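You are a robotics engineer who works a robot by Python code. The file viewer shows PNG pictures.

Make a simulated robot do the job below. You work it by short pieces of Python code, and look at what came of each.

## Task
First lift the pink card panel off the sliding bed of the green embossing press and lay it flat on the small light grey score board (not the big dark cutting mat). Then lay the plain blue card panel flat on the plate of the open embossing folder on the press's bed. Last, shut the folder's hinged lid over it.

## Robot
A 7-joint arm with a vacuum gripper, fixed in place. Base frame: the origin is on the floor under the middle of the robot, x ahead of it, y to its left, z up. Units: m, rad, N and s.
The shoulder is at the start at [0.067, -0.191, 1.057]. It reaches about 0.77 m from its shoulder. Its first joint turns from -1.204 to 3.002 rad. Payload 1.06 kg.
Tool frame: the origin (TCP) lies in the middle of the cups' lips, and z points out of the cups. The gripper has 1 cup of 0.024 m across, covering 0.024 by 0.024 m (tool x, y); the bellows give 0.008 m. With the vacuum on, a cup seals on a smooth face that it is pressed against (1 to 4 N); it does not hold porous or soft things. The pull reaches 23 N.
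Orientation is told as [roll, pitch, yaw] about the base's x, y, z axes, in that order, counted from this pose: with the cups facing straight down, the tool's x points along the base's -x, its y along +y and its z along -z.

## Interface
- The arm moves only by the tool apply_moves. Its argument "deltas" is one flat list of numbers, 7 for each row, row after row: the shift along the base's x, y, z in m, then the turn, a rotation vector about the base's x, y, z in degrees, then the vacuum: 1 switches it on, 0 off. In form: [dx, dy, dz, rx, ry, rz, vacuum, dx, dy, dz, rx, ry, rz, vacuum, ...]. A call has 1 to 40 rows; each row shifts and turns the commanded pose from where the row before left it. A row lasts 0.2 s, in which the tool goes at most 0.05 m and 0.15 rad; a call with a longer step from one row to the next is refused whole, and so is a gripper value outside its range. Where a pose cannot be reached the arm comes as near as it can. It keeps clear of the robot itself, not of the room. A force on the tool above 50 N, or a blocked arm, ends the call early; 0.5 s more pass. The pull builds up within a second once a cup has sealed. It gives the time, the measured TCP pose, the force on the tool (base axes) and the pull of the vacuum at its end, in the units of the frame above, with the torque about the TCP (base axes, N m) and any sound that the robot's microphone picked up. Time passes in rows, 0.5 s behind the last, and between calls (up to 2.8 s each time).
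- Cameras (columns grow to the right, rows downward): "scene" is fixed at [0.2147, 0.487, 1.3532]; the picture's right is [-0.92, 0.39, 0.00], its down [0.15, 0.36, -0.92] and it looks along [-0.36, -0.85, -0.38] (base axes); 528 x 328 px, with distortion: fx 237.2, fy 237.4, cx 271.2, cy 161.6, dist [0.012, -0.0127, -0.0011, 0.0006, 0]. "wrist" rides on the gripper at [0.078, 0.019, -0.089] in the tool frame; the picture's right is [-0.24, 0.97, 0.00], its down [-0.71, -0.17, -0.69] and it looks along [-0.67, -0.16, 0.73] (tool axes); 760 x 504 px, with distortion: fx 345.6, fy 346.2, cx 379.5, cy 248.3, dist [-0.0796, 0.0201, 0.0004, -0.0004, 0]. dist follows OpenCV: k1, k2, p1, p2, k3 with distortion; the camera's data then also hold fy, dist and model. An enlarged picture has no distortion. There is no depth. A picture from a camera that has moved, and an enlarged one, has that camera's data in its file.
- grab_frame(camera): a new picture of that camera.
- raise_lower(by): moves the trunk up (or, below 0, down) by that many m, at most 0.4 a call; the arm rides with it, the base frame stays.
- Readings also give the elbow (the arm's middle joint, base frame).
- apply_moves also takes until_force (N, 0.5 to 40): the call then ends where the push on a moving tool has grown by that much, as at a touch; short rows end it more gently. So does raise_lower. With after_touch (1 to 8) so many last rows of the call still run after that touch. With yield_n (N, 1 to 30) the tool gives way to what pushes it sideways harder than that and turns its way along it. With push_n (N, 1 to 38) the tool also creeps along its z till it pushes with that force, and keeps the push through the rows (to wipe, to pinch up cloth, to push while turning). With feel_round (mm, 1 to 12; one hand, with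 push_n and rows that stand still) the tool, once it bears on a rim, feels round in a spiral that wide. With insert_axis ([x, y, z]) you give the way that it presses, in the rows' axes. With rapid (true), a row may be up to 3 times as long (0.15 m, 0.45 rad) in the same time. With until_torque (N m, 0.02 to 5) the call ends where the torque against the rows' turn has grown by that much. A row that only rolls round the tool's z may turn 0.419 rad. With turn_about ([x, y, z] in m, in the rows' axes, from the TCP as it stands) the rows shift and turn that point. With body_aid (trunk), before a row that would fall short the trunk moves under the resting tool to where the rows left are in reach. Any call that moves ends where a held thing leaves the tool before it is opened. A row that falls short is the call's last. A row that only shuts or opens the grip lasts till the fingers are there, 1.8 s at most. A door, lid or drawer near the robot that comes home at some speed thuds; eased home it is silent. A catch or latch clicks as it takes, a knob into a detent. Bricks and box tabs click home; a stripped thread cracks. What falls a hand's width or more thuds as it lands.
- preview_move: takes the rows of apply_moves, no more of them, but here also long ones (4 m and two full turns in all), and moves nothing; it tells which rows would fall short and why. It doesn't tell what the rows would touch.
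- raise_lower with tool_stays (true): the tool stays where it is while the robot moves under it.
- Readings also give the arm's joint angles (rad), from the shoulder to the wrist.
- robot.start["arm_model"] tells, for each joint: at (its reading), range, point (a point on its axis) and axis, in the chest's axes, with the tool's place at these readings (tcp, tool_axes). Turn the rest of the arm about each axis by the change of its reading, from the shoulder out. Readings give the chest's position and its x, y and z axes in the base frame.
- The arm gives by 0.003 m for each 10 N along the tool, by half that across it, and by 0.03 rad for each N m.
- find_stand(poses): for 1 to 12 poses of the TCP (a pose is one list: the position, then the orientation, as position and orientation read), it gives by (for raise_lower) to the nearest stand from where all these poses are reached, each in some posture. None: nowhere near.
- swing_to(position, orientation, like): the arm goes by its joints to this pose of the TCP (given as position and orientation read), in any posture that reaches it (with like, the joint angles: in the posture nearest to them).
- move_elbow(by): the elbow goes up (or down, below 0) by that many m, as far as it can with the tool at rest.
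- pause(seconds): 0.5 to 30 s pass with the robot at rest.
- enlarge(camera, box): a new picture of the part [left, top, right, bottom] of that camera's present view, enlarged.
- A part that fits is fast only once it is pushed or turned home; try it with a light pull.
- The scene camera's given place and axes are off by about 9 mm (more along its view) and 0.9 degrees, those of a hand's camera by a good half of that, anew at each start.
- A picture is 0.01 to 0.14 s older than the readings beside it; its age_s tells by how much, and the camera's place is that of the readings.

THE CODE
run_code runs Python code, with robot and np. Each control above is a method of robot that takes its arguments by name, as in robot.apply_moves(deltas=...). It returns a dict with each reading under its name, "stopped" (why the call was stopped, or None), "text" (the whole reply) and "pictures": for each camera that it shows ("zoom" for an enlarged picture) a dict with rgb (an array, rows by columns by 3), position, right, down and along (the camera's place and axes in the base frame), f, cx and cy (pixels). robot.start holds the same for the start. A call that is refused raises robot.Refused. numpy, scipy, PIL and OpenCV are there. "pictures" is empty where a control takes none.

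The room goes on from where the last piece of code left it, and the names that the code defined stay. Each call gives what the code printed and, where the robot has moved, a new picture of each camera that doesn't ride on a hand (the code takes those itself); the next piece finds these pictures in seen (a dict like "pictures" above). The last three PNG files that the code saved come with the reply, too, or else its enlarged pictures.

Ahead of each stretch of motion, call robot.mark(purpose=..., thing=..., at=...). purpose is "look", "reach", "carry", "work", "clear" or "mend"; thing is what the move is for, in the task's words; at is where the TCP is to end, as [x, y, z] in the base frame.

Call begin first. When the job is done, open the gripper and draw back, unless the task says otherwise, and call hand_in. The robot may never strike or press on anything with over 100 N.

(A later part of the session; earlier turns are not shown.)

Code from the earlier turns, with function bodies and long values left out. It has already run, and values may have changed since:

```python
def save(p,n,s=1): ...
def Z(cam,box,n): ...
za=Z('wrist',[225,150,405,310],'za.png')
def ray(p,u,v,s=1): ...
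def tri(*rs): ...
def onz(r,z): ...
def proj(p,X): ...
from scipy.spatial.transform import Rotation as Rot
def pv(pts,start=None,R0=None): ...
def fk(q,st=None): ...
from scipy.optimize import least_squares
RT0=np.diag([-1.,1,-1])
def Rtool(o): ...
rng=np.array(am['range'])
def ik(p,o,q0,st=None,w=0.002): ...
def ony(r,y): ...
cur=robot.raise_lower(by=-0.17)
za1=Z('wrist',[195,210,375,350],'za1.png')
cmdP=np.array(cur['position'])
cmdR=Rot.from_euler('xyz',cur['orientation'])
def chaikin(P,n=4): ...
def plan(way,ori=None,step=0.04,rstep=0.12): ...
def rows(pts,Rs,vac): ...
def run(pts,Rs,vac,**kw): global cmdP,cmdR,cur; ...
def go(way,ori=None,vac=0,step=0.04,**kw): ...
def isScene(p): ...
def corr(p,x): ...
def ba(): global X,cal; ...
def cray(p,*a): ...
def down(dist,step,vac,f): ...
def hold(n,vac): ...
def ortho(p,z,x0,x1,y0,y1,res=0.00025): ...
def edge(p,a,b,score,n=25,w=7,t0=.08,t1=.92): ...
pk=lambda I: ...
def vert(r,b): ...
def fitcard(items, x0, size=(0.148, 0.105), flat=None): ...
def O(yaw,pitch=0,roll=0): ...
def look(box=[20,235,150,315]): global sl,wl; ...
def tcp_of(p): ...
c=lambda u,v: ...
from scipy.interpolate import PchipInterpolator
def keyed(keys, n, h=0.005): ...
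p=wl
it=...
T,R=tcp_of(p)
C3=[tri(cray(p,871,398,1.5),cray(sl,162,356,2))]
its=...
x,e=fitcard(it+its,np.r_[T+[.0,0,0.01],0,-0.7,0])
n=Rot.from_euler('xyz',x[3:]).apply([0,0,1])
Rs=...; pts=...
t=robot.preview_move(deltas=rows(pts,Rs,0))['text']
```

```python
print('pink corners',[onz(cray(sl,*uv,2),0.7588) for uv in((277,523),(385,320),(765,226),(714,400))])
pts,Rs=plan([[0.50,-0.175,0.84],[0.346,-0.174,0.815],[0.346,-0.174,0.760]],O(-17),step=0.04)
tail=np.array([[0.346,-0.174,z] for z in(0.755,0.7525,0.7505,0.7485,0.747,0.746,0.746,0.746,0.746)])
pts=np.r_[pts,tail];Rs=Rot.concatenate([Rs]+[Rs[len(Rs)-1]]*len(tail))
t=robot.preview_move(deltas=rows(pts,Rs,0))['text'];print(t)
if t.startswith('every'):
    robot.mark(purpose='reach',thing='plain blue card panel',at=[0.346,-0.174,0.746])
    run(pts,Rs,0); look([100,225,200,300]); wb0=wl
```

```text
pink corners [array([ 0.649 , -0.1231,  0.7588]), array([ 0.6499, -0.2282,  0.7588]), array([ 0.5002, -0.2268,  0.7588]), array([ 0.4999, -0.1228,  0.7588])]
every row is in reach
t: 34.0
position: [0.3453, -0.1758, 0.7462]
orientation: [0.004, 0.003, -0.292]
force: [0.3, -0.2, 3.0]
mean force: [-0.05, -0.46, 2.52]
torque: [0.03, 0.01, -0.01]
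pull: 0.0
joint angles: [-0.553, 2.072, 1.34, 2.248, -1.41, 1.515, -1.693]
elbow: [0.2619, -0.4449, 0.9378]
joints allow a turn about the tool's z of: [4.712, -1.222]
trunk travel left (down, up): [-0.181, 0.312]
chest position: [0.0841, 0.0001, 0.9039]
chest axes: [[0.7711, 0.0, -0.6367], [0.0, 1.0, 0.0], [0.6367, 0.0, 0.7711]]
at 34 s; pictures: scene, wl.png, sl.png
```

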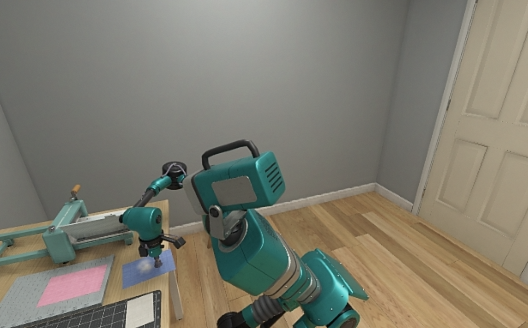

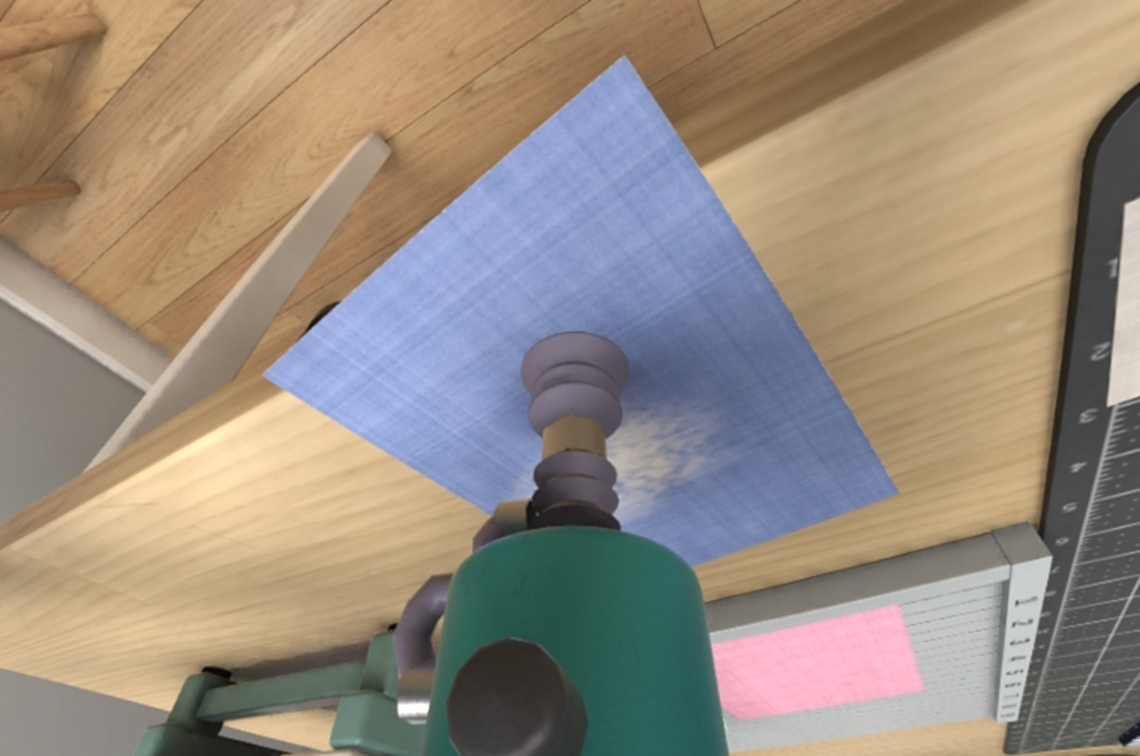

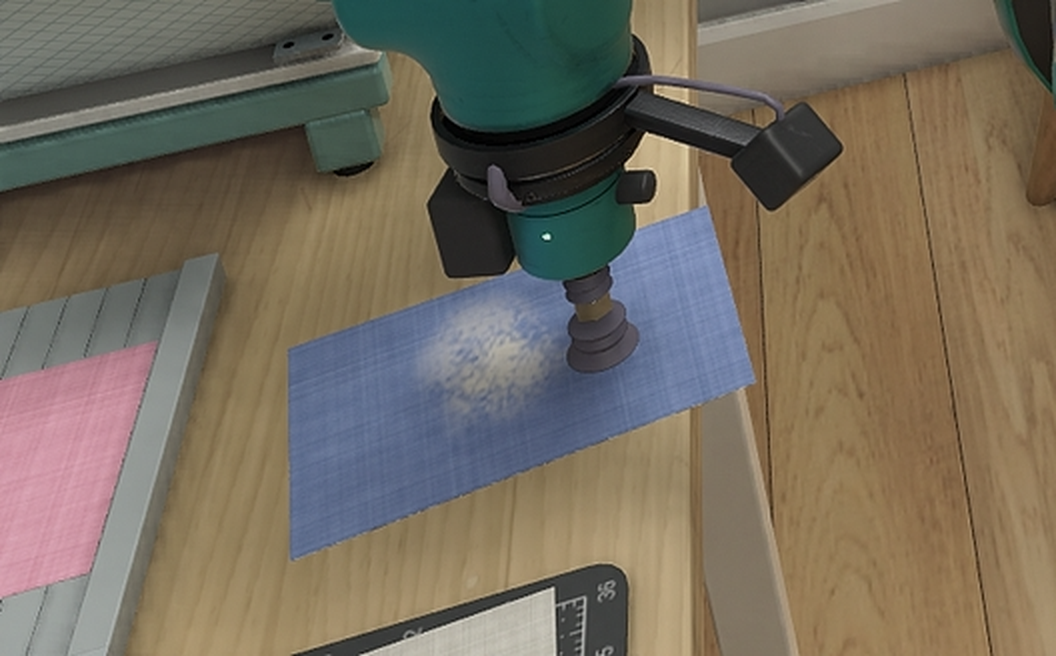

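```python
robot.mark(purpose='reach',thing='plain blue card panel',at=[0.346,-0.174,0.746])
hold(4,1); look([100,225,200,300]); wb1=wl
bl=lambda I:I[...,2]-I[...,0]
def fitblue(p,NR=(263,377),NL=(625,56),FL=(899,492),Rr=(490,514),Ff=(697,563),w=7):
    it=[(p,'N',edge(p,c(*NR),c(*NL),bl,w=w)),(p,'R',edge(p,c(*NR),c(*Rr),bl,w=w)),(p,'L',edge(p,c(*NL),c(*FL),bl,w=w)),(p,'F',edge(p,c(*FL),c(*Ff),bl,w=w))]
    T,R=tcp_of(p)
    x,e=fitcard(it,np.r_[T+[.03,0,0],0,0,0.1]);n=Rot.from_euler('xyz',x[3:]).apply([0,0,1])
    print('tcp',T,R.as_euler('xyz',degrees=True),'card',x[:3],x[:3]-T,np.degrees(x[3:]),e,'height on axis',(x[:3]-T)@n/(R.apply([0,0,1])@n))
    return x,T,R
fitblue(wb0);fitblue(wb1)
```

```text
t: 35.4
position: [0.3453, -0.1758, 0.7459]
orientation: [0.004, 0.003, -0.292]
force: [-0.5, 0.3, 3.3]
mean force: [0.05, 0.15, 2.6]
torque: [0.02, 0.0, 0.01]
pull: 13.7
joint angles: [-0.553, 2.072, 1.34, 2.248, -1.412, 1.515, -1.693]
elbow: [0.2619, -0.4449, 0.9378]
joints allow a turn about the tool's z of: [4.712, -1.222]
trunk travel left (down, up): [-0.181, 0.312]
chest position: [0.0841, 0.0001, 0.9039]
chest axes: [[0.7711, 0.0, -0.6367], [0.0, 1.0, 0.0], [0.6367, 0.0, 0.7711]]
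tcp [ 0.3473 -0.1754  0.7476] [  0.2157   0.179  -16.8254] card [ 0.377  -0.1784  0.7505] [ 0.0297 -0.003   0.0029] [0.0375 0.1681 8.4716] 0.06381872596672983 height on axis 0.002995344610186165
tcp [ 0.3473 -0.1754  0.7472] [  0.2171   0.1543 -16.8274] card [ 0.377  -0.1784  0.7504] [ 0.0296 -0.003   0.0031] [0.0143 0.1341 8.4651] 0.06296081004321726 height on axis 0.0032138741971887786
at 35 s; pictures: scene, wl.png, sl.png
```

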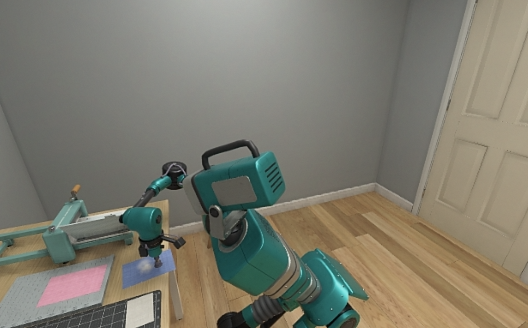

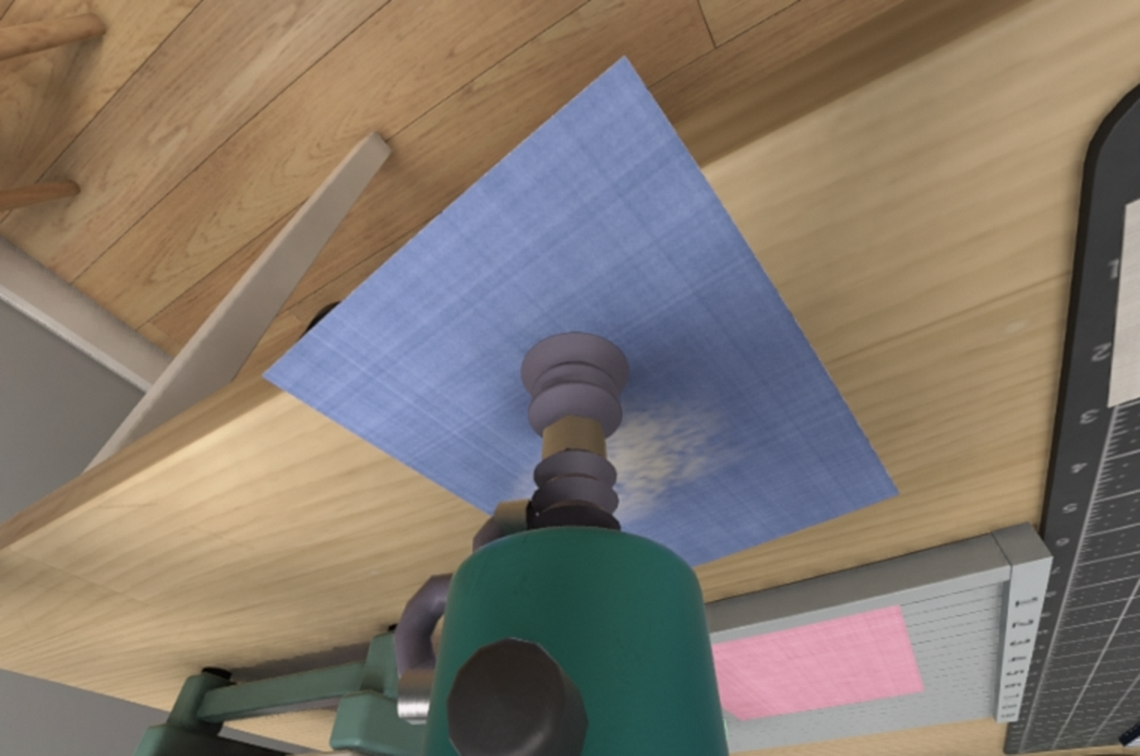

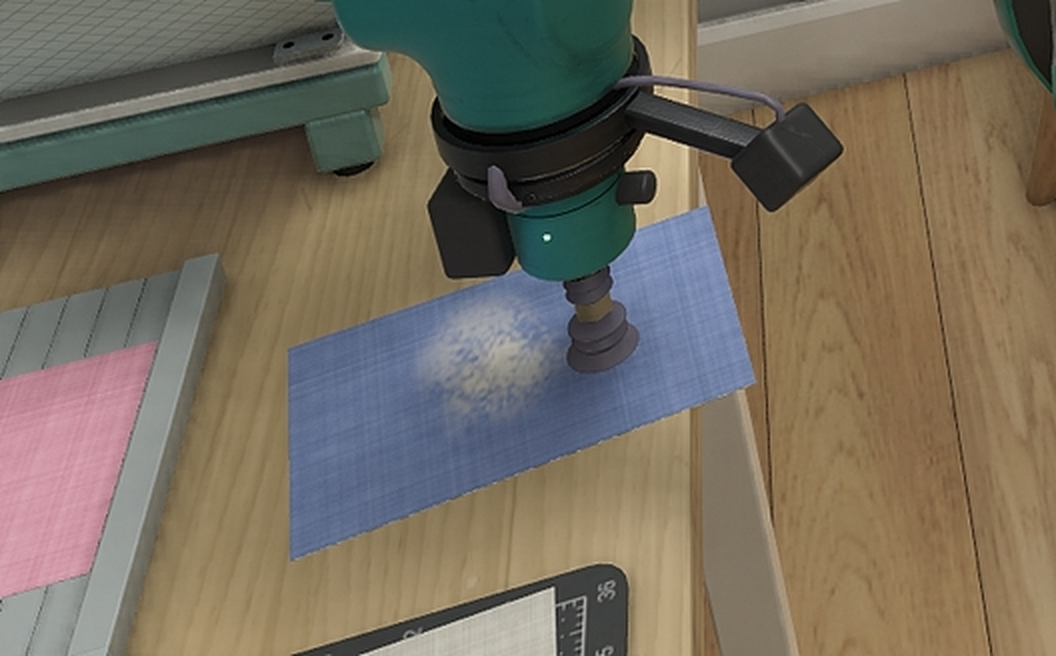

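```python
off=Rot.from_euler('z',-8.47,degrees=True).apply([0.0297,-0.003,0]);print(off)
tgt=np.array([0.517,-0.395,0.823])-off;print(tgt)
keep=cmdP.copy()
head=np.array([cmdP+[0,0,d] for d in(0.003,0.007)]);cmdP=head[-1]
pts,Rs=plan([[0.343,-0.178,0.80],[0.305,-0.26,0.85],[0.315,-0.39,0.865],[0.47,tgt[1],0.86],tgt],O(-25.4),step=0.033)
cmdP=keep;pts=np.r_[head,pts];Rs=Rot.concatenate([cmdR,cmdR,Rs])
lid=np.array([[x,-0.333+s*0.574,0.807+s*0.819] for x in np.linspace(.435,.6,20) for s in np.linspace(0,.137,20)])
bed=np.array([[x,y,0.808] for x in np.linspace(.42,.6,30) for y in np.linspace(-.48,-.305,30)])
g=np.array([[x,y,0] for x in np.linspace(-.074,.074,16) for y in np.linspace(-.0525,.0525,12)])+off
from scipy.spatial.distance import cdist
for p_,R_ in zip(pts,Rs):
    q=p_+(R_*Rot.from_euler('z',25.4,degrees=True)).apply(g);cam=p_+R_.apply([-.088,.021,.098])
    print(p_,round(cdist(q,lid).min(),3),round(cdist(q,bed).min(),3),round(cdist([cam],lid).min(),3))
print(robot.preview_move(deltas=rows(pts,Rs,1))['text'])
```

```text
[ 0.0289 -0.0073  0.    ]
[ 0.4881 -0.3877  0.823 ]
[ 0.346 -0.174  0.749] 0.124 0.1 0.221
[ 0.346 -0.174  0.753] 0.122 0.098 0.22
[ 0.3453 -0.1749  0.7634] 0.115 0.091 0.217
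[ 0.3436 -0.1776  0.7839] 0.101 0.081 0.213
[ 0.3351 -0.1952  0.8078] 0.073 0.06 0.207
[ 0.324  -0.2189  0.825 ] 0.044 0.04 0.205
[ 0.3148 -0.2456  0.8383] 0.018 0.032 0.205
[ 0.31   -0.2748  0.8482] 0.019 0.04 0.204
[ 0.309  -0.3054  0.8548] 0.023 0.047 0.204
[ 0.3114 -0.3363  0.8588] 0.023 0.051 0.204
[ 0.3239 -0.3644  0.8617] 0.019 0.054 0.198
[ 0.3491 -0.3824  0.8631] 0.032 0.055 0.181
[ 0.3796 -0.3886  0.8629] 0.037 0.055 0.157
[ 0.4108 -0.3886  0.8616] 0.037 0.054 0.131
[ 0.4419 -0.3881  0.8582] 0.036 0.05 0.107
[ 0.4716 -0.3877  0.849 ] 0.031 0.041 0.086
[ 0.4835 -0.3877  0.8324] 0.022 0.024 0.073
[ 0.4881 -0.3877  0.823 ] 0.017 0.015 0.066
every row is in reach
at 35 s; pictures: scene
```

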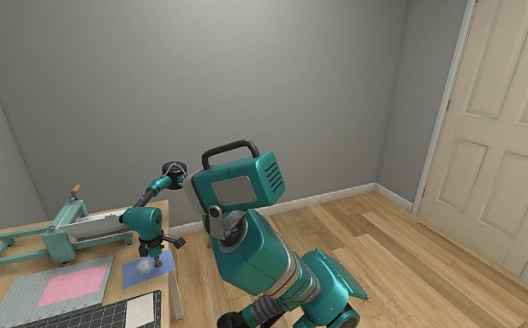

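```python
cmdP=head[-1]
pts,Rs=plan([[0.338,-0.178,0.795],[0.296,-0.255,0.845],[0.305,-0.395,0.86],[0.47,tgt[1],0.858],tgt],O(-25.4),step=0.033)
cmdP=keep;pts=np.r_[head,pts];Rs=Rot.concatenate([cmdR,cmdR,Rs])
print([round(cdist(p_+(R_*Rot.from_euler('z',25.4,degrees=True)).apply(g),lid).min(),3) for p_,R_ in zip(pts,Rs)])
t=robot.preview_move(deltas=rows(pts,Rs,1))['text'];print(t)
if t.startswith('every'):
    robot.mark(purpose='carry',thing='plain blue card panel',at=[0.488,-0.388,0.808])
    run(pts,Rs,1); look([70,175,160,250]); wb2=wl
```

```text
[np.float64(0.124), np.float64(0.122), np.float64(0.115), np.float64(0.1), np.float64(0.073), np.float64(0.045), np.float64(0.025), np.float64(0.028), np.float64(0.032), np.float64(0.032), np.float64(0.025), np.float64(0.032), np.float64(0.037), np.float64(0.037), np.float64(0.035), np.float64(0.031), np.float64(0.022), np.float64(0.017)]
every row is in reach
t: 40.7
position: [0.4876, -0.3868, 0.822]
orientation: [0.008, 0.005, -0.442]
force: [0.8, 0.7, -0.3]
torque: [0.0, 0.03, 0.02]
pull: 13.7
joint angles: [0.183, 2.192, 0.297, 1.395, -0.976, 1.407, -2.676]
elbow: [0.2111, -0.4302, 1.0341]
joints allow a turn about the tool's z of: [5.934, -0.349]
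trunk travel left (down, up): [-0.181, 0.312]
chest position: [0.0833, 0.0001, 0.9029]
chest axes: [[0.7704, 0.0001, -0.6376], [-0.0001, 1.0, 0.0], [0.6376, 0.0, 0.7704]]
at 41 s; pictures: scene, wl.png, sl.png
```

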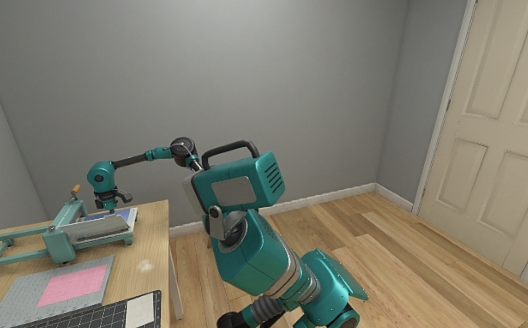

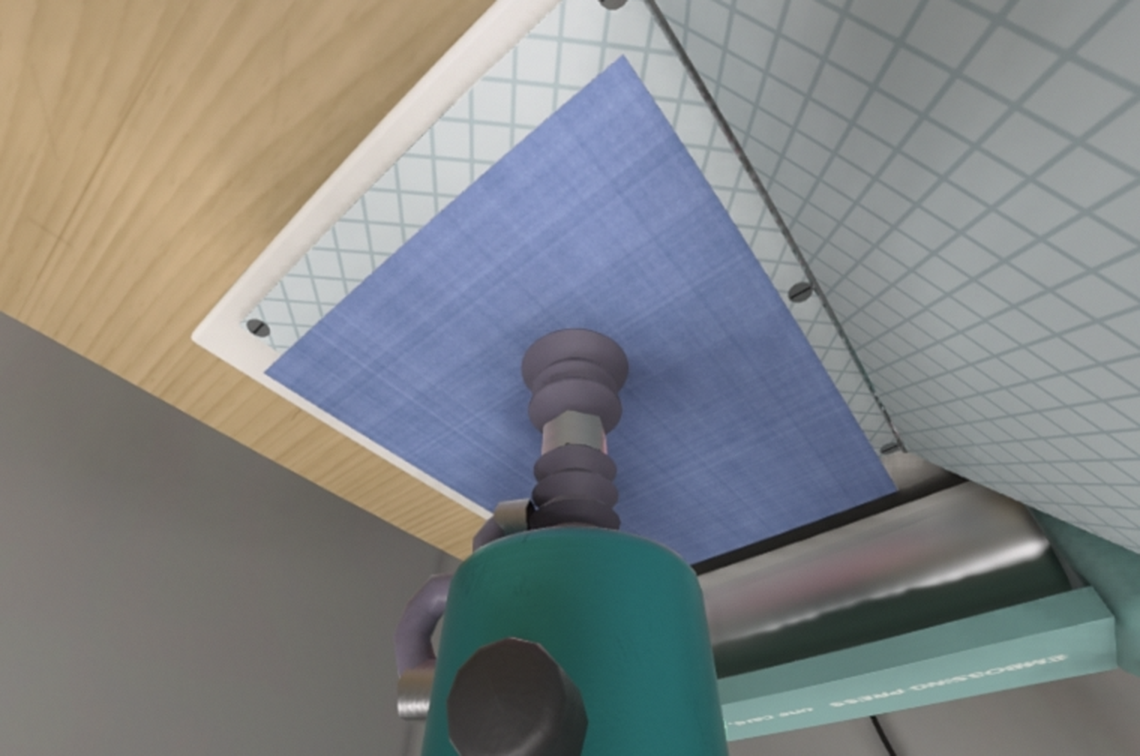

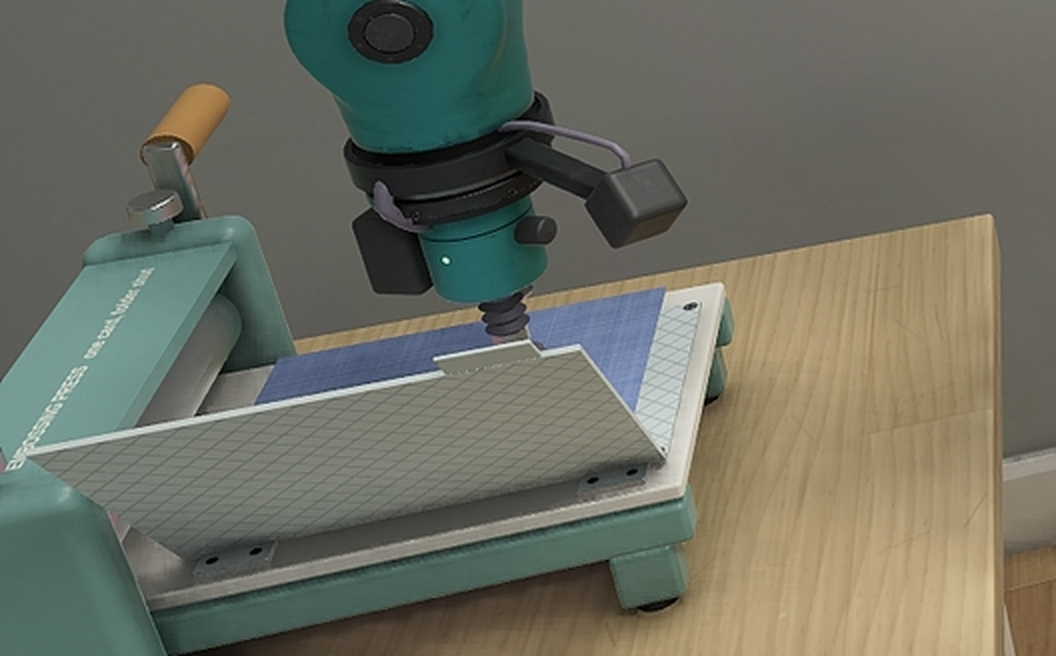

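```python
x,T,R=fitblue(wb2,NR=(265,373),NL=(624,55),FL=(897,490),Ff=(694,563))
S=[(258.5,328),(800,292),(890,448.5)]
for z in(.806,.808,.809,.810,.812):
    q=np.array([onz(cray(wb2,*uv,1.5),z) for uv in S]);print(z,q[:,:2].ravel(),(q[0]+q[2])[:2]/2,(q[2]-q[0])[:2],np.degrees(np.arctan2(*(q[2]-q[1])[[1,0]])))
print(proj(corr(sl,cal),[X['lidTN'],X['sNR'],X['lidBN'],X['bedNR']])*2+.5)
t1=Z('scene',[100,205,135,230],'t1.png');save(t1,'t1.png',2)
```

```text
tcp [ 0.4888 -0.3881  0.8238] [  0.3421   0.2873 -25.2898] card [ 0.5176 -0.3957  0.8259] [ 0.0289 -0.0076  0.0021] [-0.0775  0.2914 -0.0641] 0.12655237734297542 height on axis 0.002251603760300842
0.806 [ 0.4384 -0.4579  0.5188 -0.3395  0.5997 -0.3393] [ 0.519  -0.3986] [0.1613 0.1186] 0.1913078204671528
0.808 [ 0.4382 -0.4557  0.5171 -0.3395  0.5965 -0.3393] [ 0.5173 -0.3975] [0.1583 0.1164] 0.19130782046715675
0.809 [ 0.4381 -0.4546  0.5162 -0.3395  0.5949 -0.3393] [ 0.5165 -0.3969] [0.1568 0.1154] 0.1913078204671182
0.81 [ 0.4379 -0.4535  0.5154 -0.3395  0.5933 -0.3393] [ 0.5156 -0.3964] [0.1553 0.1143] 0.19130782046712
0.812 [ 0.4377 -0.4513  0.5137 -0.3395  0.59   -0.3393] [ 0.5139 -0.3953] [0.1523 0.1121] 0.1913078204671648
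[[580.7253 348.4761]
 [690.893  305.7017]
 [665.2045 460.1931]
 [722.7938 283.3275]]
t1.png {'f': 3106.3, 'cx': 2275.1, 'cy': -568.3} (328, 528, 3)
at 41 s; pictures: t1.png
```

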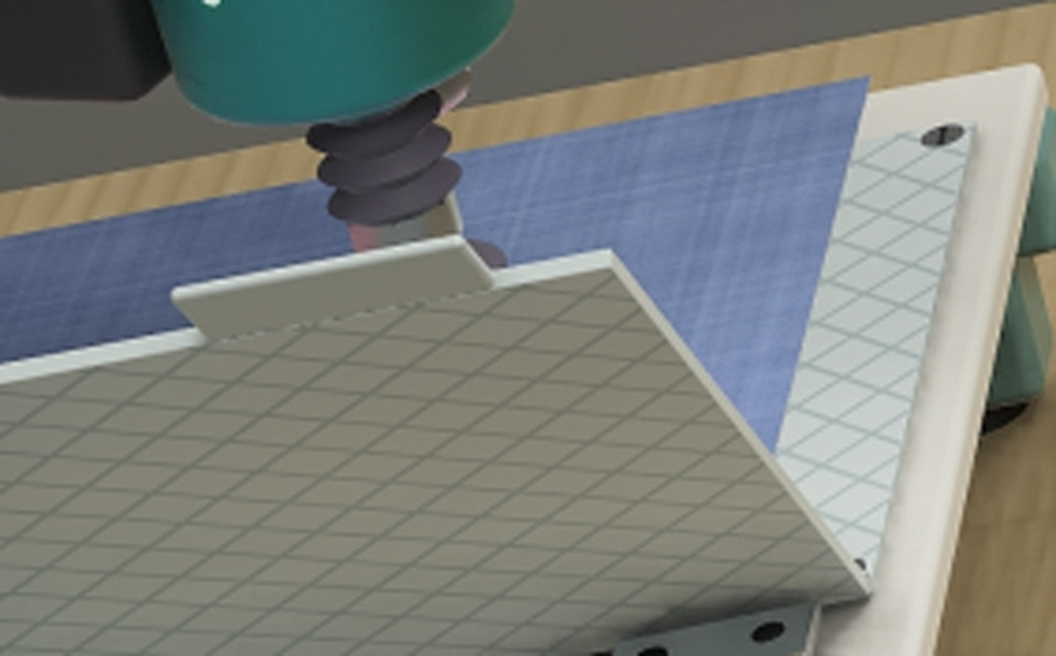

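```python
robot.mark(purpose='carry',thing='plain blue card panel',at=[0.4875,-0.389,0.805])
zs=[0.819,0.814,0.810,0.8075,0.806,0.805,0.8045,0.8045,0.8045,0.8045]
f=np.clip(np.arange(1,len(zs)+1)/3,0,1)
pts=np.c_[cmdP[0]-0.0006*f,cmdP[1]-0.0013*f,zs]
run(pts,Rot.concatenate([cmdR]*len(zs)),1); look([70,175,160,250]); wb3=wl
x,T,R=fitblue(wb3)
```

```text
t: 42.8
position: [0.4865, -0.3884, 0.8065]
orientation: [0.008, 0.003, -0.442]
force: [1.3, 2.5, 4.9]
mean force: [0.93, 1.02, 5.32]
torque: [0.0, 0.0, 0.01]
pull: 14.1
joint angles: [0.166, 2.175, 0.288, 1.417, -0.993, 1.37, -2.667]
elbow: [0.2125, -0.433, 1.0294]
joints allow a turn about the tool's z of: [5.934, -0.349]
trunk travel left (down, up): [-0.181, 0.312]
chest position: [0.0831, 0.0004, 0.9029]
chest axes: [[0.7705, -0.0002, -0.6374], [0.0, 1.0, -0.0003], [0.6374, 0.0003, 0.7705]]
tcp [ 0.4881 -0.3892  0.8087] [  0.408    0.2196 -25.2403] card [ 0.5171 -0.3967  0.8106] [ 0.029  -0.0075  0.0019] [0.0597 0.0956 0.1033] 0.043099113504206484 height on axis 0.0020002950969569325
at 43 s; pictures: scene, wl.png, sl.png
```

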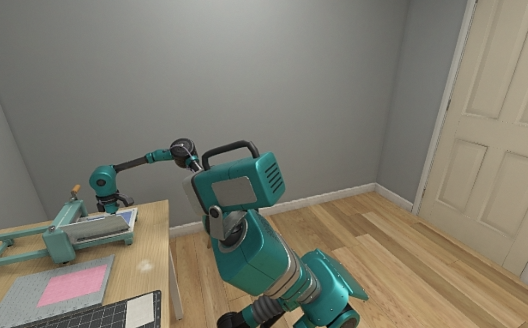

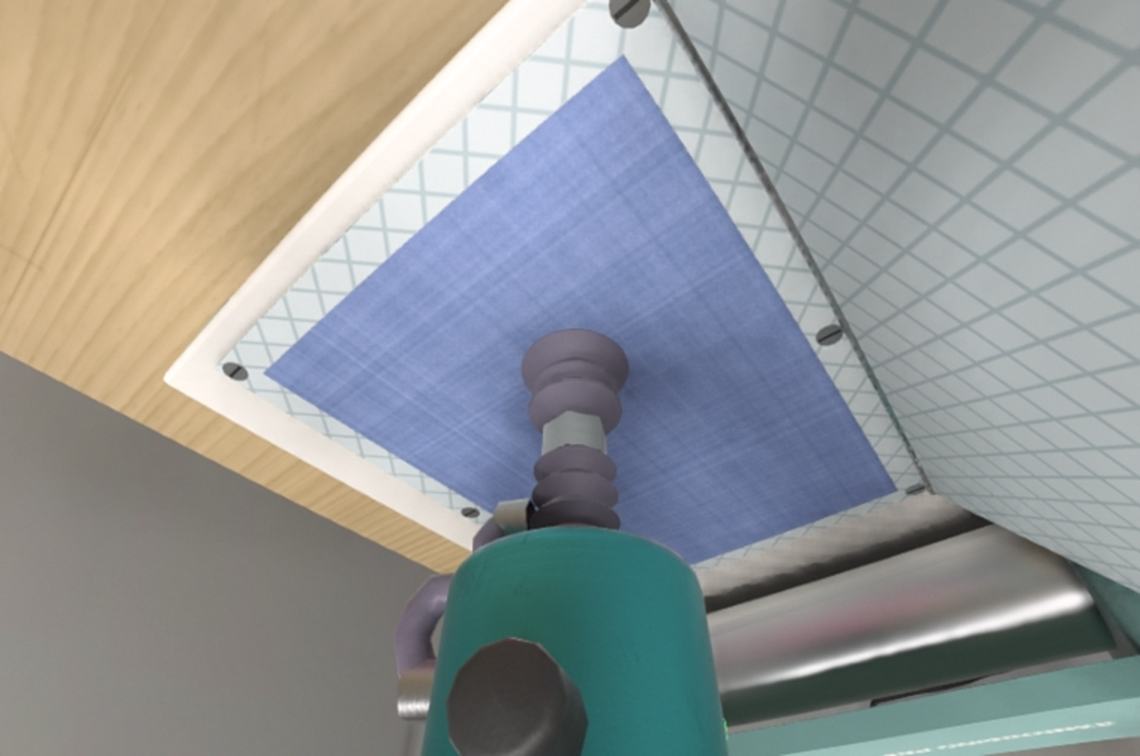

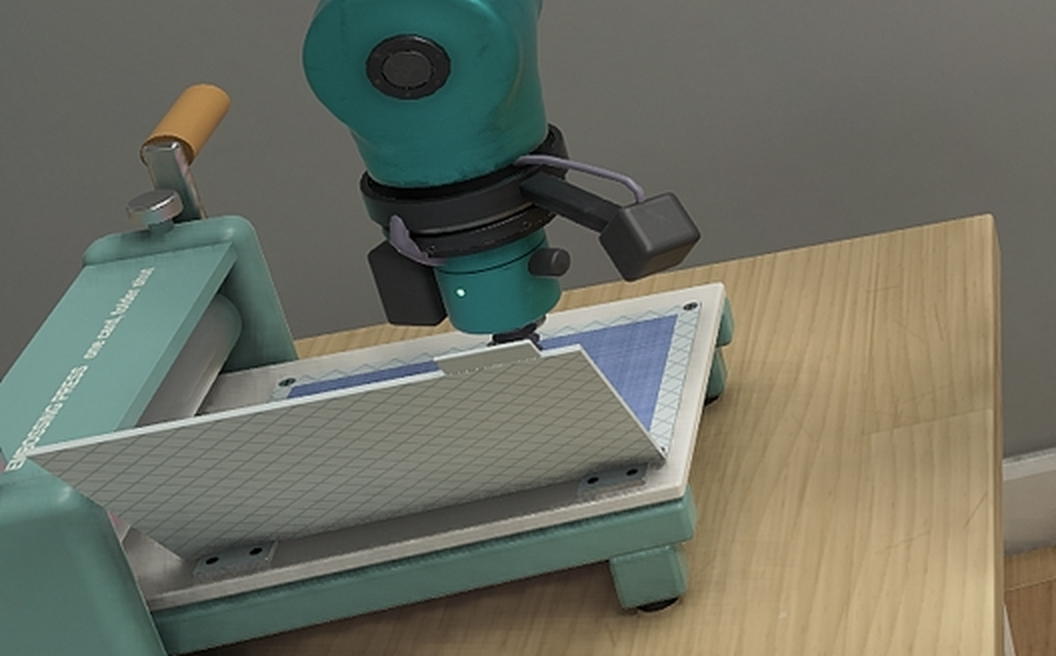

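```python
H=np.array([0,-0.3335,0.8085])
def lidpose(th,x=0.5,r=0.10,gap=0.001):
    t=np.radians(th);u=np.array([0,-np.cos(t),np.sin(t)]);n=np.array([0,np.sin(t),np.cos(t)])
    return H+[x,0,0]+r*u+gap*n
def ik5(p,zdir,q0,w=0.001,m=0.03):
    def f(q):
        x,Rq,_=fk(q)
        return np.r_[x-p,0.2*(Rq[:,2]-zdir),w*(q-q0)]
    r=least_squares(f,np.clip(q0,rng[:,0]+m+.01,rng[:,1]-m-.01),bounds=(rng[:,0]+m,rng[:,1]-m))
    return r.x,np.linalg.norm(r.fun[:6])
zd=lambda roll:np.array([0,np.sin(np.radians(roll)),-np.cos(np.radians(roll))])
q00=np.array(cur['joint angles'])
for qs in (q00,np.array([2.6,0.8,-1.7,1.4,-1.4,1.5,-2.3])):
  for x_ in(0.455,0.51,0.57):
    q=qs.copy();print('x',x_)
    for th in (0,30,60,75,85,95,105):
        q,e=ik5(lidpose(th,x_),zd(-th),q);print(th,q.round(2),round(e,4),fk(q)[2][3].round(3))
```

```text
x 0.455
0 [ 0.33  2.06  0.18  1.43 -1.09  1.44 -2.67] 0.0 [ 0.176 -0.455  1.017]
30 [ 0.37  2.35  0.19  1.61 -1.35  1.47 -2.67] 0.0 [ 0.193 -0.402  1.086]
60 [ 0.22  2.54  0.41  1.75 -1.66  1.77 -2.67] 0.0 [ 0.237 -0.353  1.106]
75 [ 0.12  2.54  0.56  1.83 -1.86  1.98 -2.69] 0.0147 [ 0.258 -0.35   1.093]
85 [ 0.14  2.54  0.55  1.92 -1.95  1.98 -2.8 ] 0.0453 [ 0.255 -0.35   1.095]
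95 [ 0.15  2.54  0.55  1.99 -2.04  1.98 -2.97] 0.0759 [ 0.253 -0.35   1.097]
105 [ 0.15  2.54  0.54  2.06 -2.15  1.98 -2.97] 0.1058 [ 0.252 -0.351  1.097]
x 0.51
0 [ 0.06  2.21  0.28  1.19 -0.93  1.39 -2.67] 0.0 [ 0.231 -0.428  1.024]
30 [ 0.18  2.48  0.22  1.37 -1.24  1.4  -2.67] 0.0 [ 0.242 -0.372  1.086]
60 [ 0.02  2.54  0.59  1.5  -1.77  1.82 -2.67] 0.0 [ 0.276 -0.35   1.077]
75 [-0.04  2.54  0.7   1.62 -1.99  1.98 -2.71] 0.019 [ 0.288 -0.348  1.068]
85 [-0.03  2.54  0.68  1.71 -2.09  1.98 -2.83] 0.0468 [ 0.285 -0.348  1.07 ]
95 [-0.02  2.54  0.67  1.79 -2.19  1.98 -2.97] 0.0748 [ 0.284 -0.348  1.071]
105 [-0.02  2.54  0.66  1.86 -2.32  1.98 -2.97] 0.102 [ 0.285 -0.348  1.07 ]
x 0.57
0 [-0.21  2.38  0.35  0.83 -0.75  1.44 -2.67] 0.0 [ 0.291 -0.392  1.009]
30 [-0.07  2.54  0.39  1.03 -1.23  1.47 -2.67] 0.0 [ 0.293 -0.354  1.056]
60 [-0.25  2.54  0.93  1.2  -2.01  1.92 -2.67] 0.0 [ 0.32  -0.344  1.03 ]
75 [-0.25  2.54  0.93  1.37 -2.2   1.98 -2.75] 0.0255 [ 0.319 -0.344  1.03 ]
85 [-0.23  2.54  0.9   1.48 -2.3   1.98 -2.92] 0.0491 [ 0.318 -0.344  1.033]
95 [-0.24  2.54  0.88  1.56 -2.43  1.98 -2.97] 0.0729 [ 0.318 -0.345  1.032]
105 [-0.26  2.54  0.87  1.63 -2.58  1.98 -2.97] 0.0958 [ 0.321 -0.345  1.027]
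x 0.455
0 [ 2.68  1.35 -1.74  1.4  -1.52  1.81 -2.3 ] 0.0 [ 0.187 -0.479  0.924]
30 [ 2.94  1.19 -1.94  1.61 -1.84  1.98 -2.32] 0.0049 [ 0.212 -0.461  0.968]
60 [ 2.94  0.96 -2.08  1.71 -2.09  1.98 -2.39] 0.0637 [ 0.258 -0.424  1.   ]
75 [ 2.94  0.47 -2.54  1.51 -1.89  1.98 -2.42] 0.0831 [ 0.329 -0.314  1.044]
85 [ 2.94  0.43 -2.54  1.55 -1.94  1.98 -2.36] 0.0885 [ 0.333 -0.301  1.048]
95 [ 2.94  0.38 -2.54  1.58 -1.98  1.98 -2.28] 0.1001 [ 0.337 -0.286  1.051]
105 [ 2.94  0.32 -2.54  1.61 -2.01  1.98 -2.18] 0.1162 [ 0.34  -0.272  1.054]
x 0.51
0 [ 2.65  1.16 -1.8   1.14 -1.49  1.75 -2.3 ] 0.0 [ 0.236 -0.457  0.939]
30 [ 2.83  1.03 -1.9   1.36 -1.85  1.92 -2.3 ] 0.0 [ 0.254 -0.435  0.979]
60 [ 2.94  0.76 -2.17  1.47 -2.04  1.98 -2.37] 0.0248 [ 0.291 -0.383  1.024]
75 [ 2.94  0.49 -2.43  1.39 -1.99  1.98 -2.41] 0.0416 [ 0.327 -0.316  1.045]
85 [ 2.94  0.37 -2.54  1.4  -1.98  1.98 -2.37] 0.0457 [ 0.337 -0.285  1.051]
95 [ 2.94  0.33 -2.54  1.44 -2.04  1.98 -2.24] 0.0594 [ 0.34  -0.274  1.053]
105 [ 2.94  0.3  -2.54  1.48 -2.1   1.98 -2.08] 0.0795 [ 0.342 -0.263  1.055]
x 0.57
0 [ 2.58  0.92 -1.82  0.76 -1.45  1.72 -2.3 ] 0.0 [ 0.294 -0.415  0.948]
30 [ 2.78  0.82 -1.98  1.02 -1.8   1.79 -2.3 ] 0.0 [ 0.299 -0.394  0.992]
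60 [ 2.87  0.62 -2.16  1.2  -2.05  1.94 -2.3 ] 0.0 [ 0.321 -0.347  1.024]
75 [ 2.9   0.46 -2.36  1.25 -2.07  1.98 -2.3 ] 0.0 [ 0.334 -0.306  1.041]
85 [ 2.92  0.31 -2.53  1.25 -2.02  1.98 -2.3 ] 0.0 [ 0.344 -0.269  1.05 ]
95 [ 2.89  0.27 -2.54  1.27 -2.1   1.98 -2.13] 0.0231 [ 0.35  -0.256  1.046]
105 [ 2.86  0.23 -2.54  1.27 -2.19  1.98 -1.93] 0.0481 [ 0.357 -0.244  1.038]
at 43 s; pictures: none, as the robot has not moved
```

```python
def ikbest(p,zdir,q0,m=0.06):
    lo=rng[:,0]+m;lo[3]=0.45
    def f(q):
        x,Rq,_=fk(q)
        return np.r_[10*(x-p),0.1*(Rq[:,2]-zdir),0.002*(q-q0)]
    r=least_squares(f,np.clip(q0,lo+.01,rng[:,1]-m-.01),bounds=(lo,rng[:,1]-m))
    return r.x
q=q00.copy()
for th in (125,110,90,70,50,40,30,20,15,10,5):
    q=ikbest(lidpose(th,0.46,0.131),zd(90-th),q);x,Rq,J=fk(q)
    print(th,q.round(2),'z',Rq[:,2].round(2),'lag',np.degrees(np.arccos(min(1,Rq[:,2]@zd(90-th)))).round(1),J[3].round(3),Rot.from_matrix(Rq@RT0).as_euler('XYZ',degrees=True).round(0))
for n,uv in dict(tipN=(462,240),tipF=(173,295),rootN=(495,285),cornerN_out=(612,265),cornerN_in=(612,251),bot_out=(866,598),bot_in=(872,588)).items():
    o,d=cray(t1,*uv,2)
    print(n,[(o+d*(xx-o[0])/d[0]).round(4) for xx in ((.4345,) if n[0] in 'cb' else (.4465,.447) if n[-1]=='N' else (.4765,.477))])
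```

```text
125 [ 0.06  2.51  0.87  1.61 -1.35  1.91 -2.67] z [ 0.   -0.57 -0.82] lag 0.0 [ 0.265 -0.352  1.086] [-35.  -0.   8.]
110 [ 0.1   2.33  0.89  1.52 -1.28  1.88 -2.67] z [-0.   -0.34 -0.94] lag 0.0 [ 0.239 -0.394  1.066] [-20.  -0.  -1.]
90 [ 0.1   2.14  0.9   1.37 -1.14  1.86 -2.67] z [ 0. -0. -1.] lag 0.1 [ 0.215 -0.433  1.031] [ -0.  -0. -12.]
70 [ 0.03  2.    0.9   1.18 -0.96  1.87 -2.67] z [ 0.    0.34 -0.94] lag 0.3 [ 0.202 -0.456  0.994] [ 20.  -0. -23.]
50 [-0.12  1.92  0.88  0.98 -0.69  1.9  -2.67] z [ 0.    0.64 -0.77] lag 0.4 [ 0.2   -0.467  0.962] [ 40.  -0. -35.]
40 [-0.24  1.9   0.86  0.88 -0.52  1.93 -2.67] z [ 0.    0.77 -0.64] lag 0.3 [ 0.205 -0.469  0.946] [ 50.  -0. -41.]
30 [-0.21  1.95  0.5   0.81 -0.18  1.95 -2.67] z [ 0.    0.87 -0.5 ] lag 0.3 [ 0.211 -0.467  0.947] [ 60.  -0. -51.]
20 [-0.21  1.98  0.19  0.83  0.15  1.95 -2.67] z [ 0.05  0.93 -0.36] lag 3.2 [ 0.214 -0.466  0.945] [ 69.  -3. -60.]
15 [-0.33  1.94  0.31  0.82  0.18  1.95 -2.67] z [ 0.08  0.96 -0.28] lag 5.1 [ 0.212 -0.469  0.928] [ 73.  -5. -59.]
10 [-0.49  1.89  0.51  0.81  0.2   1.95 -2.68] z [ 0.11  0.97 -0.21] lag 6.9 [ 0.209 -0.473  0.908] [ 78.  -7. -58.]
5 [-0.7   1.86  0.75  0.79  0.21  1.95 -2.68] z [ 0.14  0.98 -0.12] lag 8.4 [ 0.206 -0.474  0.888] [ 83.  -8. -56.]
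tipN [array([ 0.4465, -0.252 ,  0.9219]), array([ 0.447 , -0.2537,  0.9209])]
tipF [array([ 0.4765, -0.2532,  0.9212]), array([ 0.477 , -0.2547,  0.9203])]
rootN [array([ 0.4465, -0.2587,  0.911 ]), array([ 0.447 , -0.2604,  0.9099])]
cornerN_out [array([ 0.4345, -0.2599,  0.9099])]
cornerN_in [array([ 0.4345, -0.2614,  0.9109])]
bot_out [array([ 0.4345, -0.326 ,  0.8115])]
bot_in [array([ 0.4345, -0.3301,  0.8102])]
at 43 s; pictures: none, as the robot has not moved
```

```python
robot.mark(purpose='clear',thing='plain blue card panel',at=[0.4875,-0.389,0.86])
pts=np.array([cmdP+[0,0,d] for d in(0,0,0,0.003,0.009,0.022,0.040,0.056)])
run(pts,Rot.concatenate([cmdR]*len(pts)),0); look([70,175,160,250]); wb4=wl
```

```text
t: 45.2
position: [0.4879, -0.3869, 0.8601]
orientation: [0.008, 0.003, -0.442]
force: [-0.9, 0.9, -0.1]
torque: [0.0, 0.03, 0.0]
pull: 0.0
joint angles: [0.229, 2.224, 0.312, 1.344, -0.946, 1.492, -2.698]
elbow: [0.2083, -0.4259, 1.0466]
joints allow a turn about the tool's z of: [5.934, -0.349]
trunk travel left (down, up): [-0.181, 0.312]
chest position: [0.0834, 0.0002, 0.9028]
chest axes: [[0.7703, -0.0001, -0.6377], [0.0, 1.0, -0.0001], [0.6377, 0.0001, 0.7703]]
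at 45 s; pictures: scene, wl.png, sl.png
```

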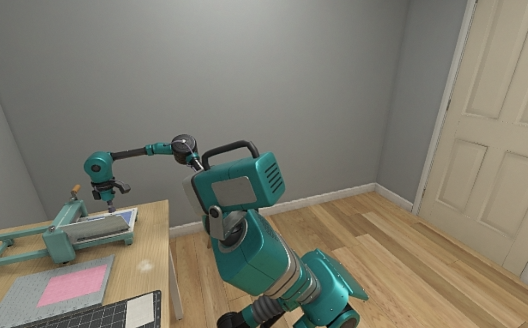

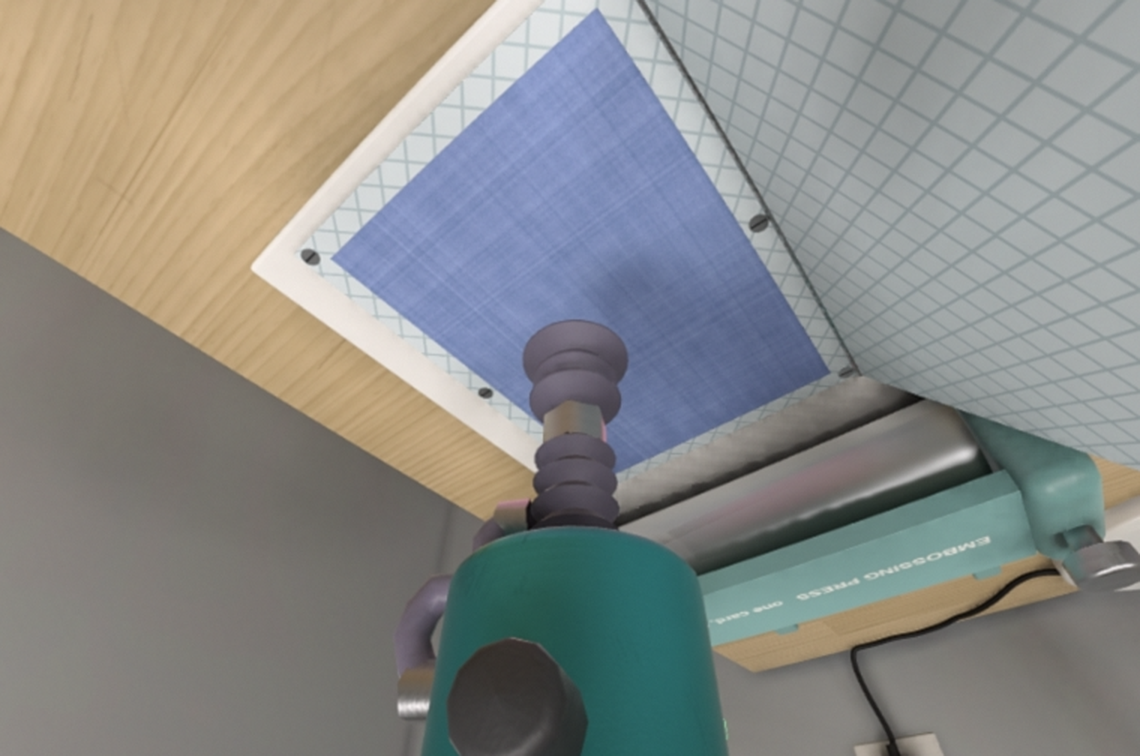

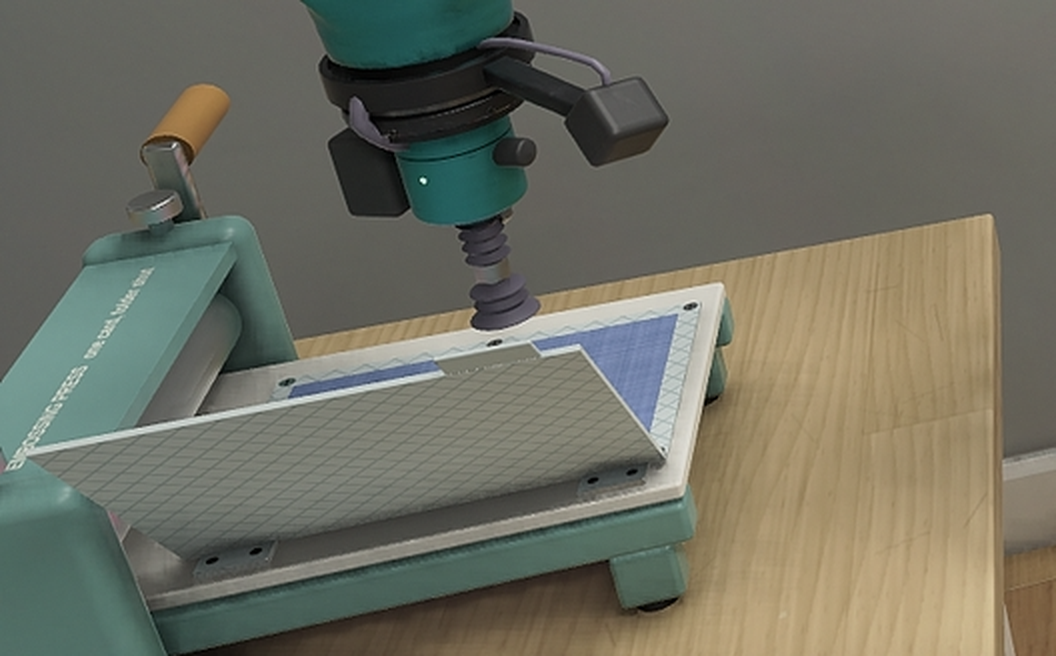

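```python
pts,Rs=plan([[0.478,-0.36,0.925],[0.463,-0.26,0.962],[0.462,-0.2435,0.9365]],O(-55,0,-30),step=0.03,rstep=0.11)
t=robot.preview_move(deltas=rows(pts,Rs,0))['text'];print(pts,t)
if t.startswith('every'):
    robot.mark(purpose='reach',thing="folder's hinged lid",at=[0.462,-0.256,0.918])
    run(pts,Rs,0); look([85,185,150,240]); wl0=wl; sl0=sl
    zl0=Z('wrist',[320,160,450,270],'zl0.png')
```

```text
[[ 0.4862 -0.3851  0.869 ]
 [ 0.4837 -0.3775  0.8861]
 [ 0.4798 -0.3633  0.9101]
 [ 0.4756 -0.342   0.928 ]
 [ 0.4716 -0.3171  0.9407]
 [ 0.4676 -0.2907  0.9499]
 [ 0.4638 -0.2632  0.9544]
 [ 0.4623 -0.2486  0.9444]
 [ 0.462  -0.2435  0.9365]] every row is in reach
t: 47.5
position: [0.4616, -0.2436, 0.9348]
orientation: [-0.317, -0.42, -0.886]
force: [-0.3, 0.4, 0.2]
torque: [0.0, -0.02, -0.02]
pull: 0.0
joint angles: [0.154, 2.562, 0.773, 1.55, -1.204, 1.836, -1.63]
elbow: [0.2504, -0.3391, 1.1025]
joints allow a turn about the tool's z of: [4.538, -1.396]
trunk travel left (down, up): [-0.181, 0.312]
chest position: [0.0833, 0.0001, 0.9027]
chest axes: [[0.7703, 0.0, -0.6377], [0.0, 1.0, 0.0], [0.6377, 0.0, 0.7703]]
zl0.png {'f': 1575.8, 'cx': 354.5, 'cy': 405.4} (505, 760, 3)
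at 47 s; pictures: scene, wl.png, sl.png, zl0.png
```

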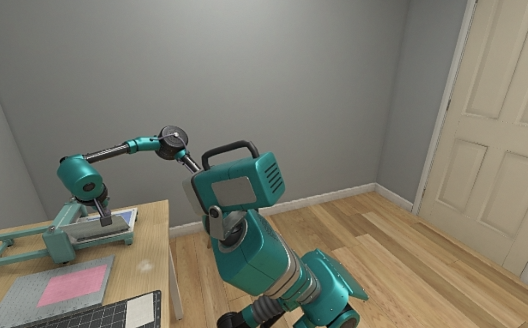

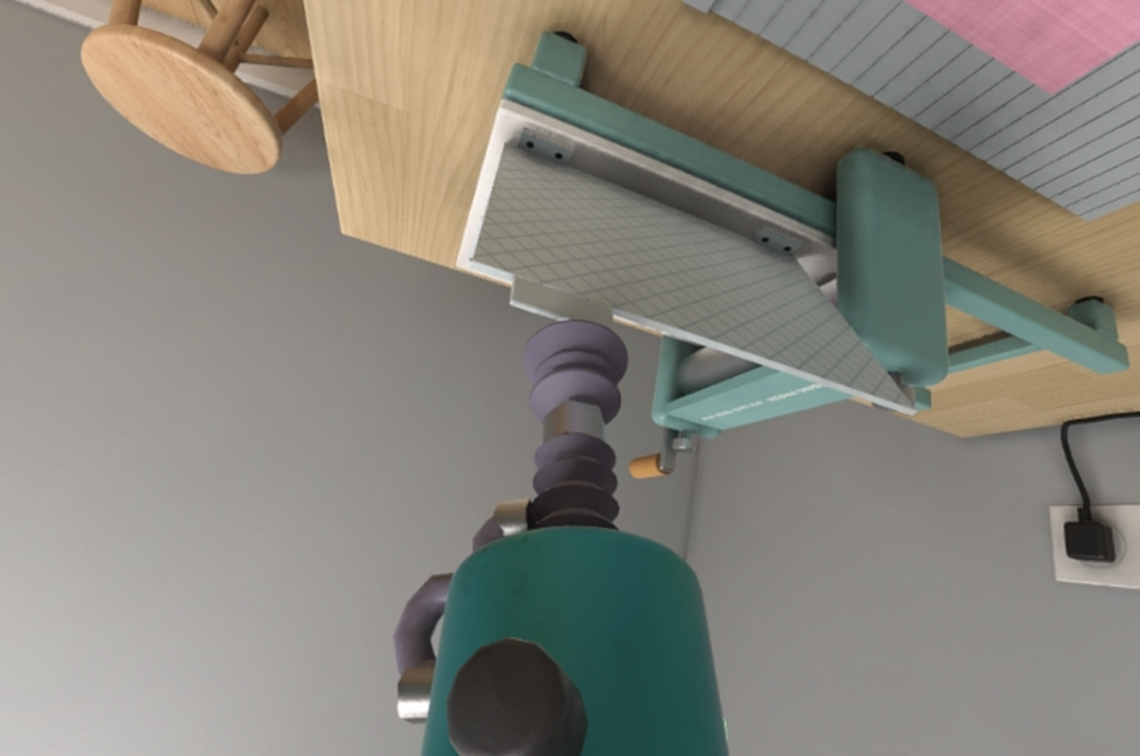

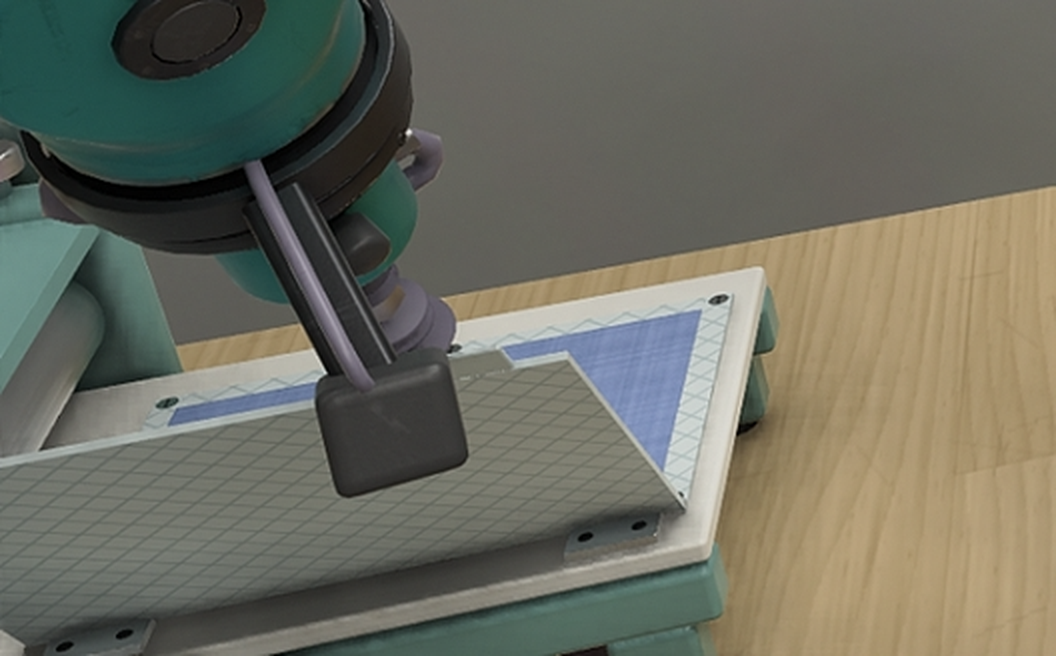

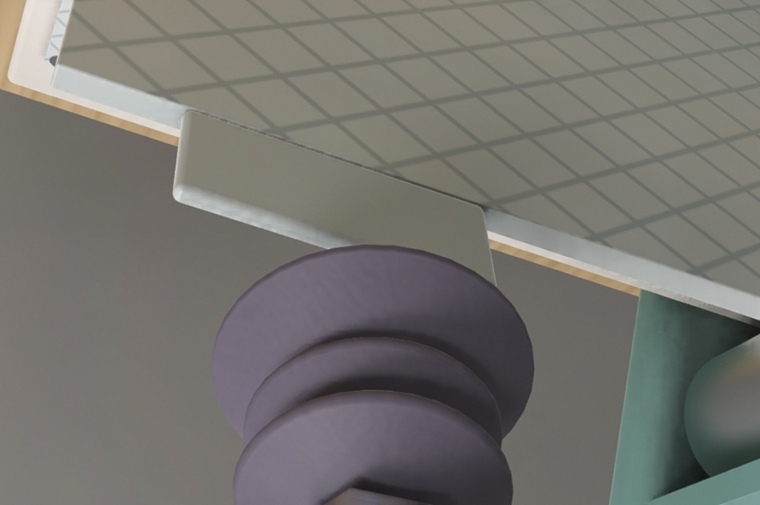

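```python
zl1=Z('wrist',[300,55,400,135],'zl1.png')
zl2=Z('wrist',[490,140,630,290],'zl2.png')
print(tcp_of(zl0)[0])
def onx(r,x):
    o,d=r; return o+d*(x-o[0])/d[0]
print('corner in',tri(cray(zl0,53,89),cray(za,521,180),cray(za1,617,343)))
print('corner out',[onx(cray(zl0,57,63),x_) for x_ in(.434,.435,.436)])
for y in(-.258,-.261,-.264): print(y,ony(cray(zl0,57,63),y),ony(cray(wl0,915,409,1.5),y),ony(cray(zl0,186,109),y),ony(cray(zl0,484,207),y))
for y in(-.251,-.254,-.257): print('tip',ony(cray(zl0,174,184),y))
```

```text
zl1.png {'f': 2065.4, 'cx': 561.0, 'cy': 1186.3} (505, 760, 3)
zl2.png {'f': 1113.0, 'cx': -222.6, 'cy': 365.1} (505, 760, 3)
[ 0.4624 -0.2436  0.9352]
corner in (array([ 0.4337, -0.262 ,  0.9111]), [0.0012, 0.0007, 0.0017])
corner out [array([ 0.434 , -0.2701,  0.9057]), array([ 0.435 , -0.337 ,  0.8711]), array([ 0.436 , -0.4039,  0.8365])]
-0.258 [ 0.4338 -0.258   0.9119] [ 0.5891 -0.258   0.9111] [ 0.4453 -0.258   0.9122] [ 0.4737 -0.258   0.9121]
-0.261 [ 0.4339 -0.261   0.9104] [ 0.5929 -0.261   0.9095] [ 0.4457 -0.261   0.9107] [ 0.4747 -0.261   0.9105]
-0.264 [ 0.4339 -0.264   0.9088] [ 0.5967 -0.264   0.9079] [ 0.446  -0.264   0.9091] [ 0.4757 -0.264   0.909 ]
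tip [ 0.4451 -0.251   0.9225]
tip [ 0.4455 -0.254   0.9212]
tip [ 0.4458 -0.257   0.9198]
at 47 s; pictures: zl1.png, zl2.png
```

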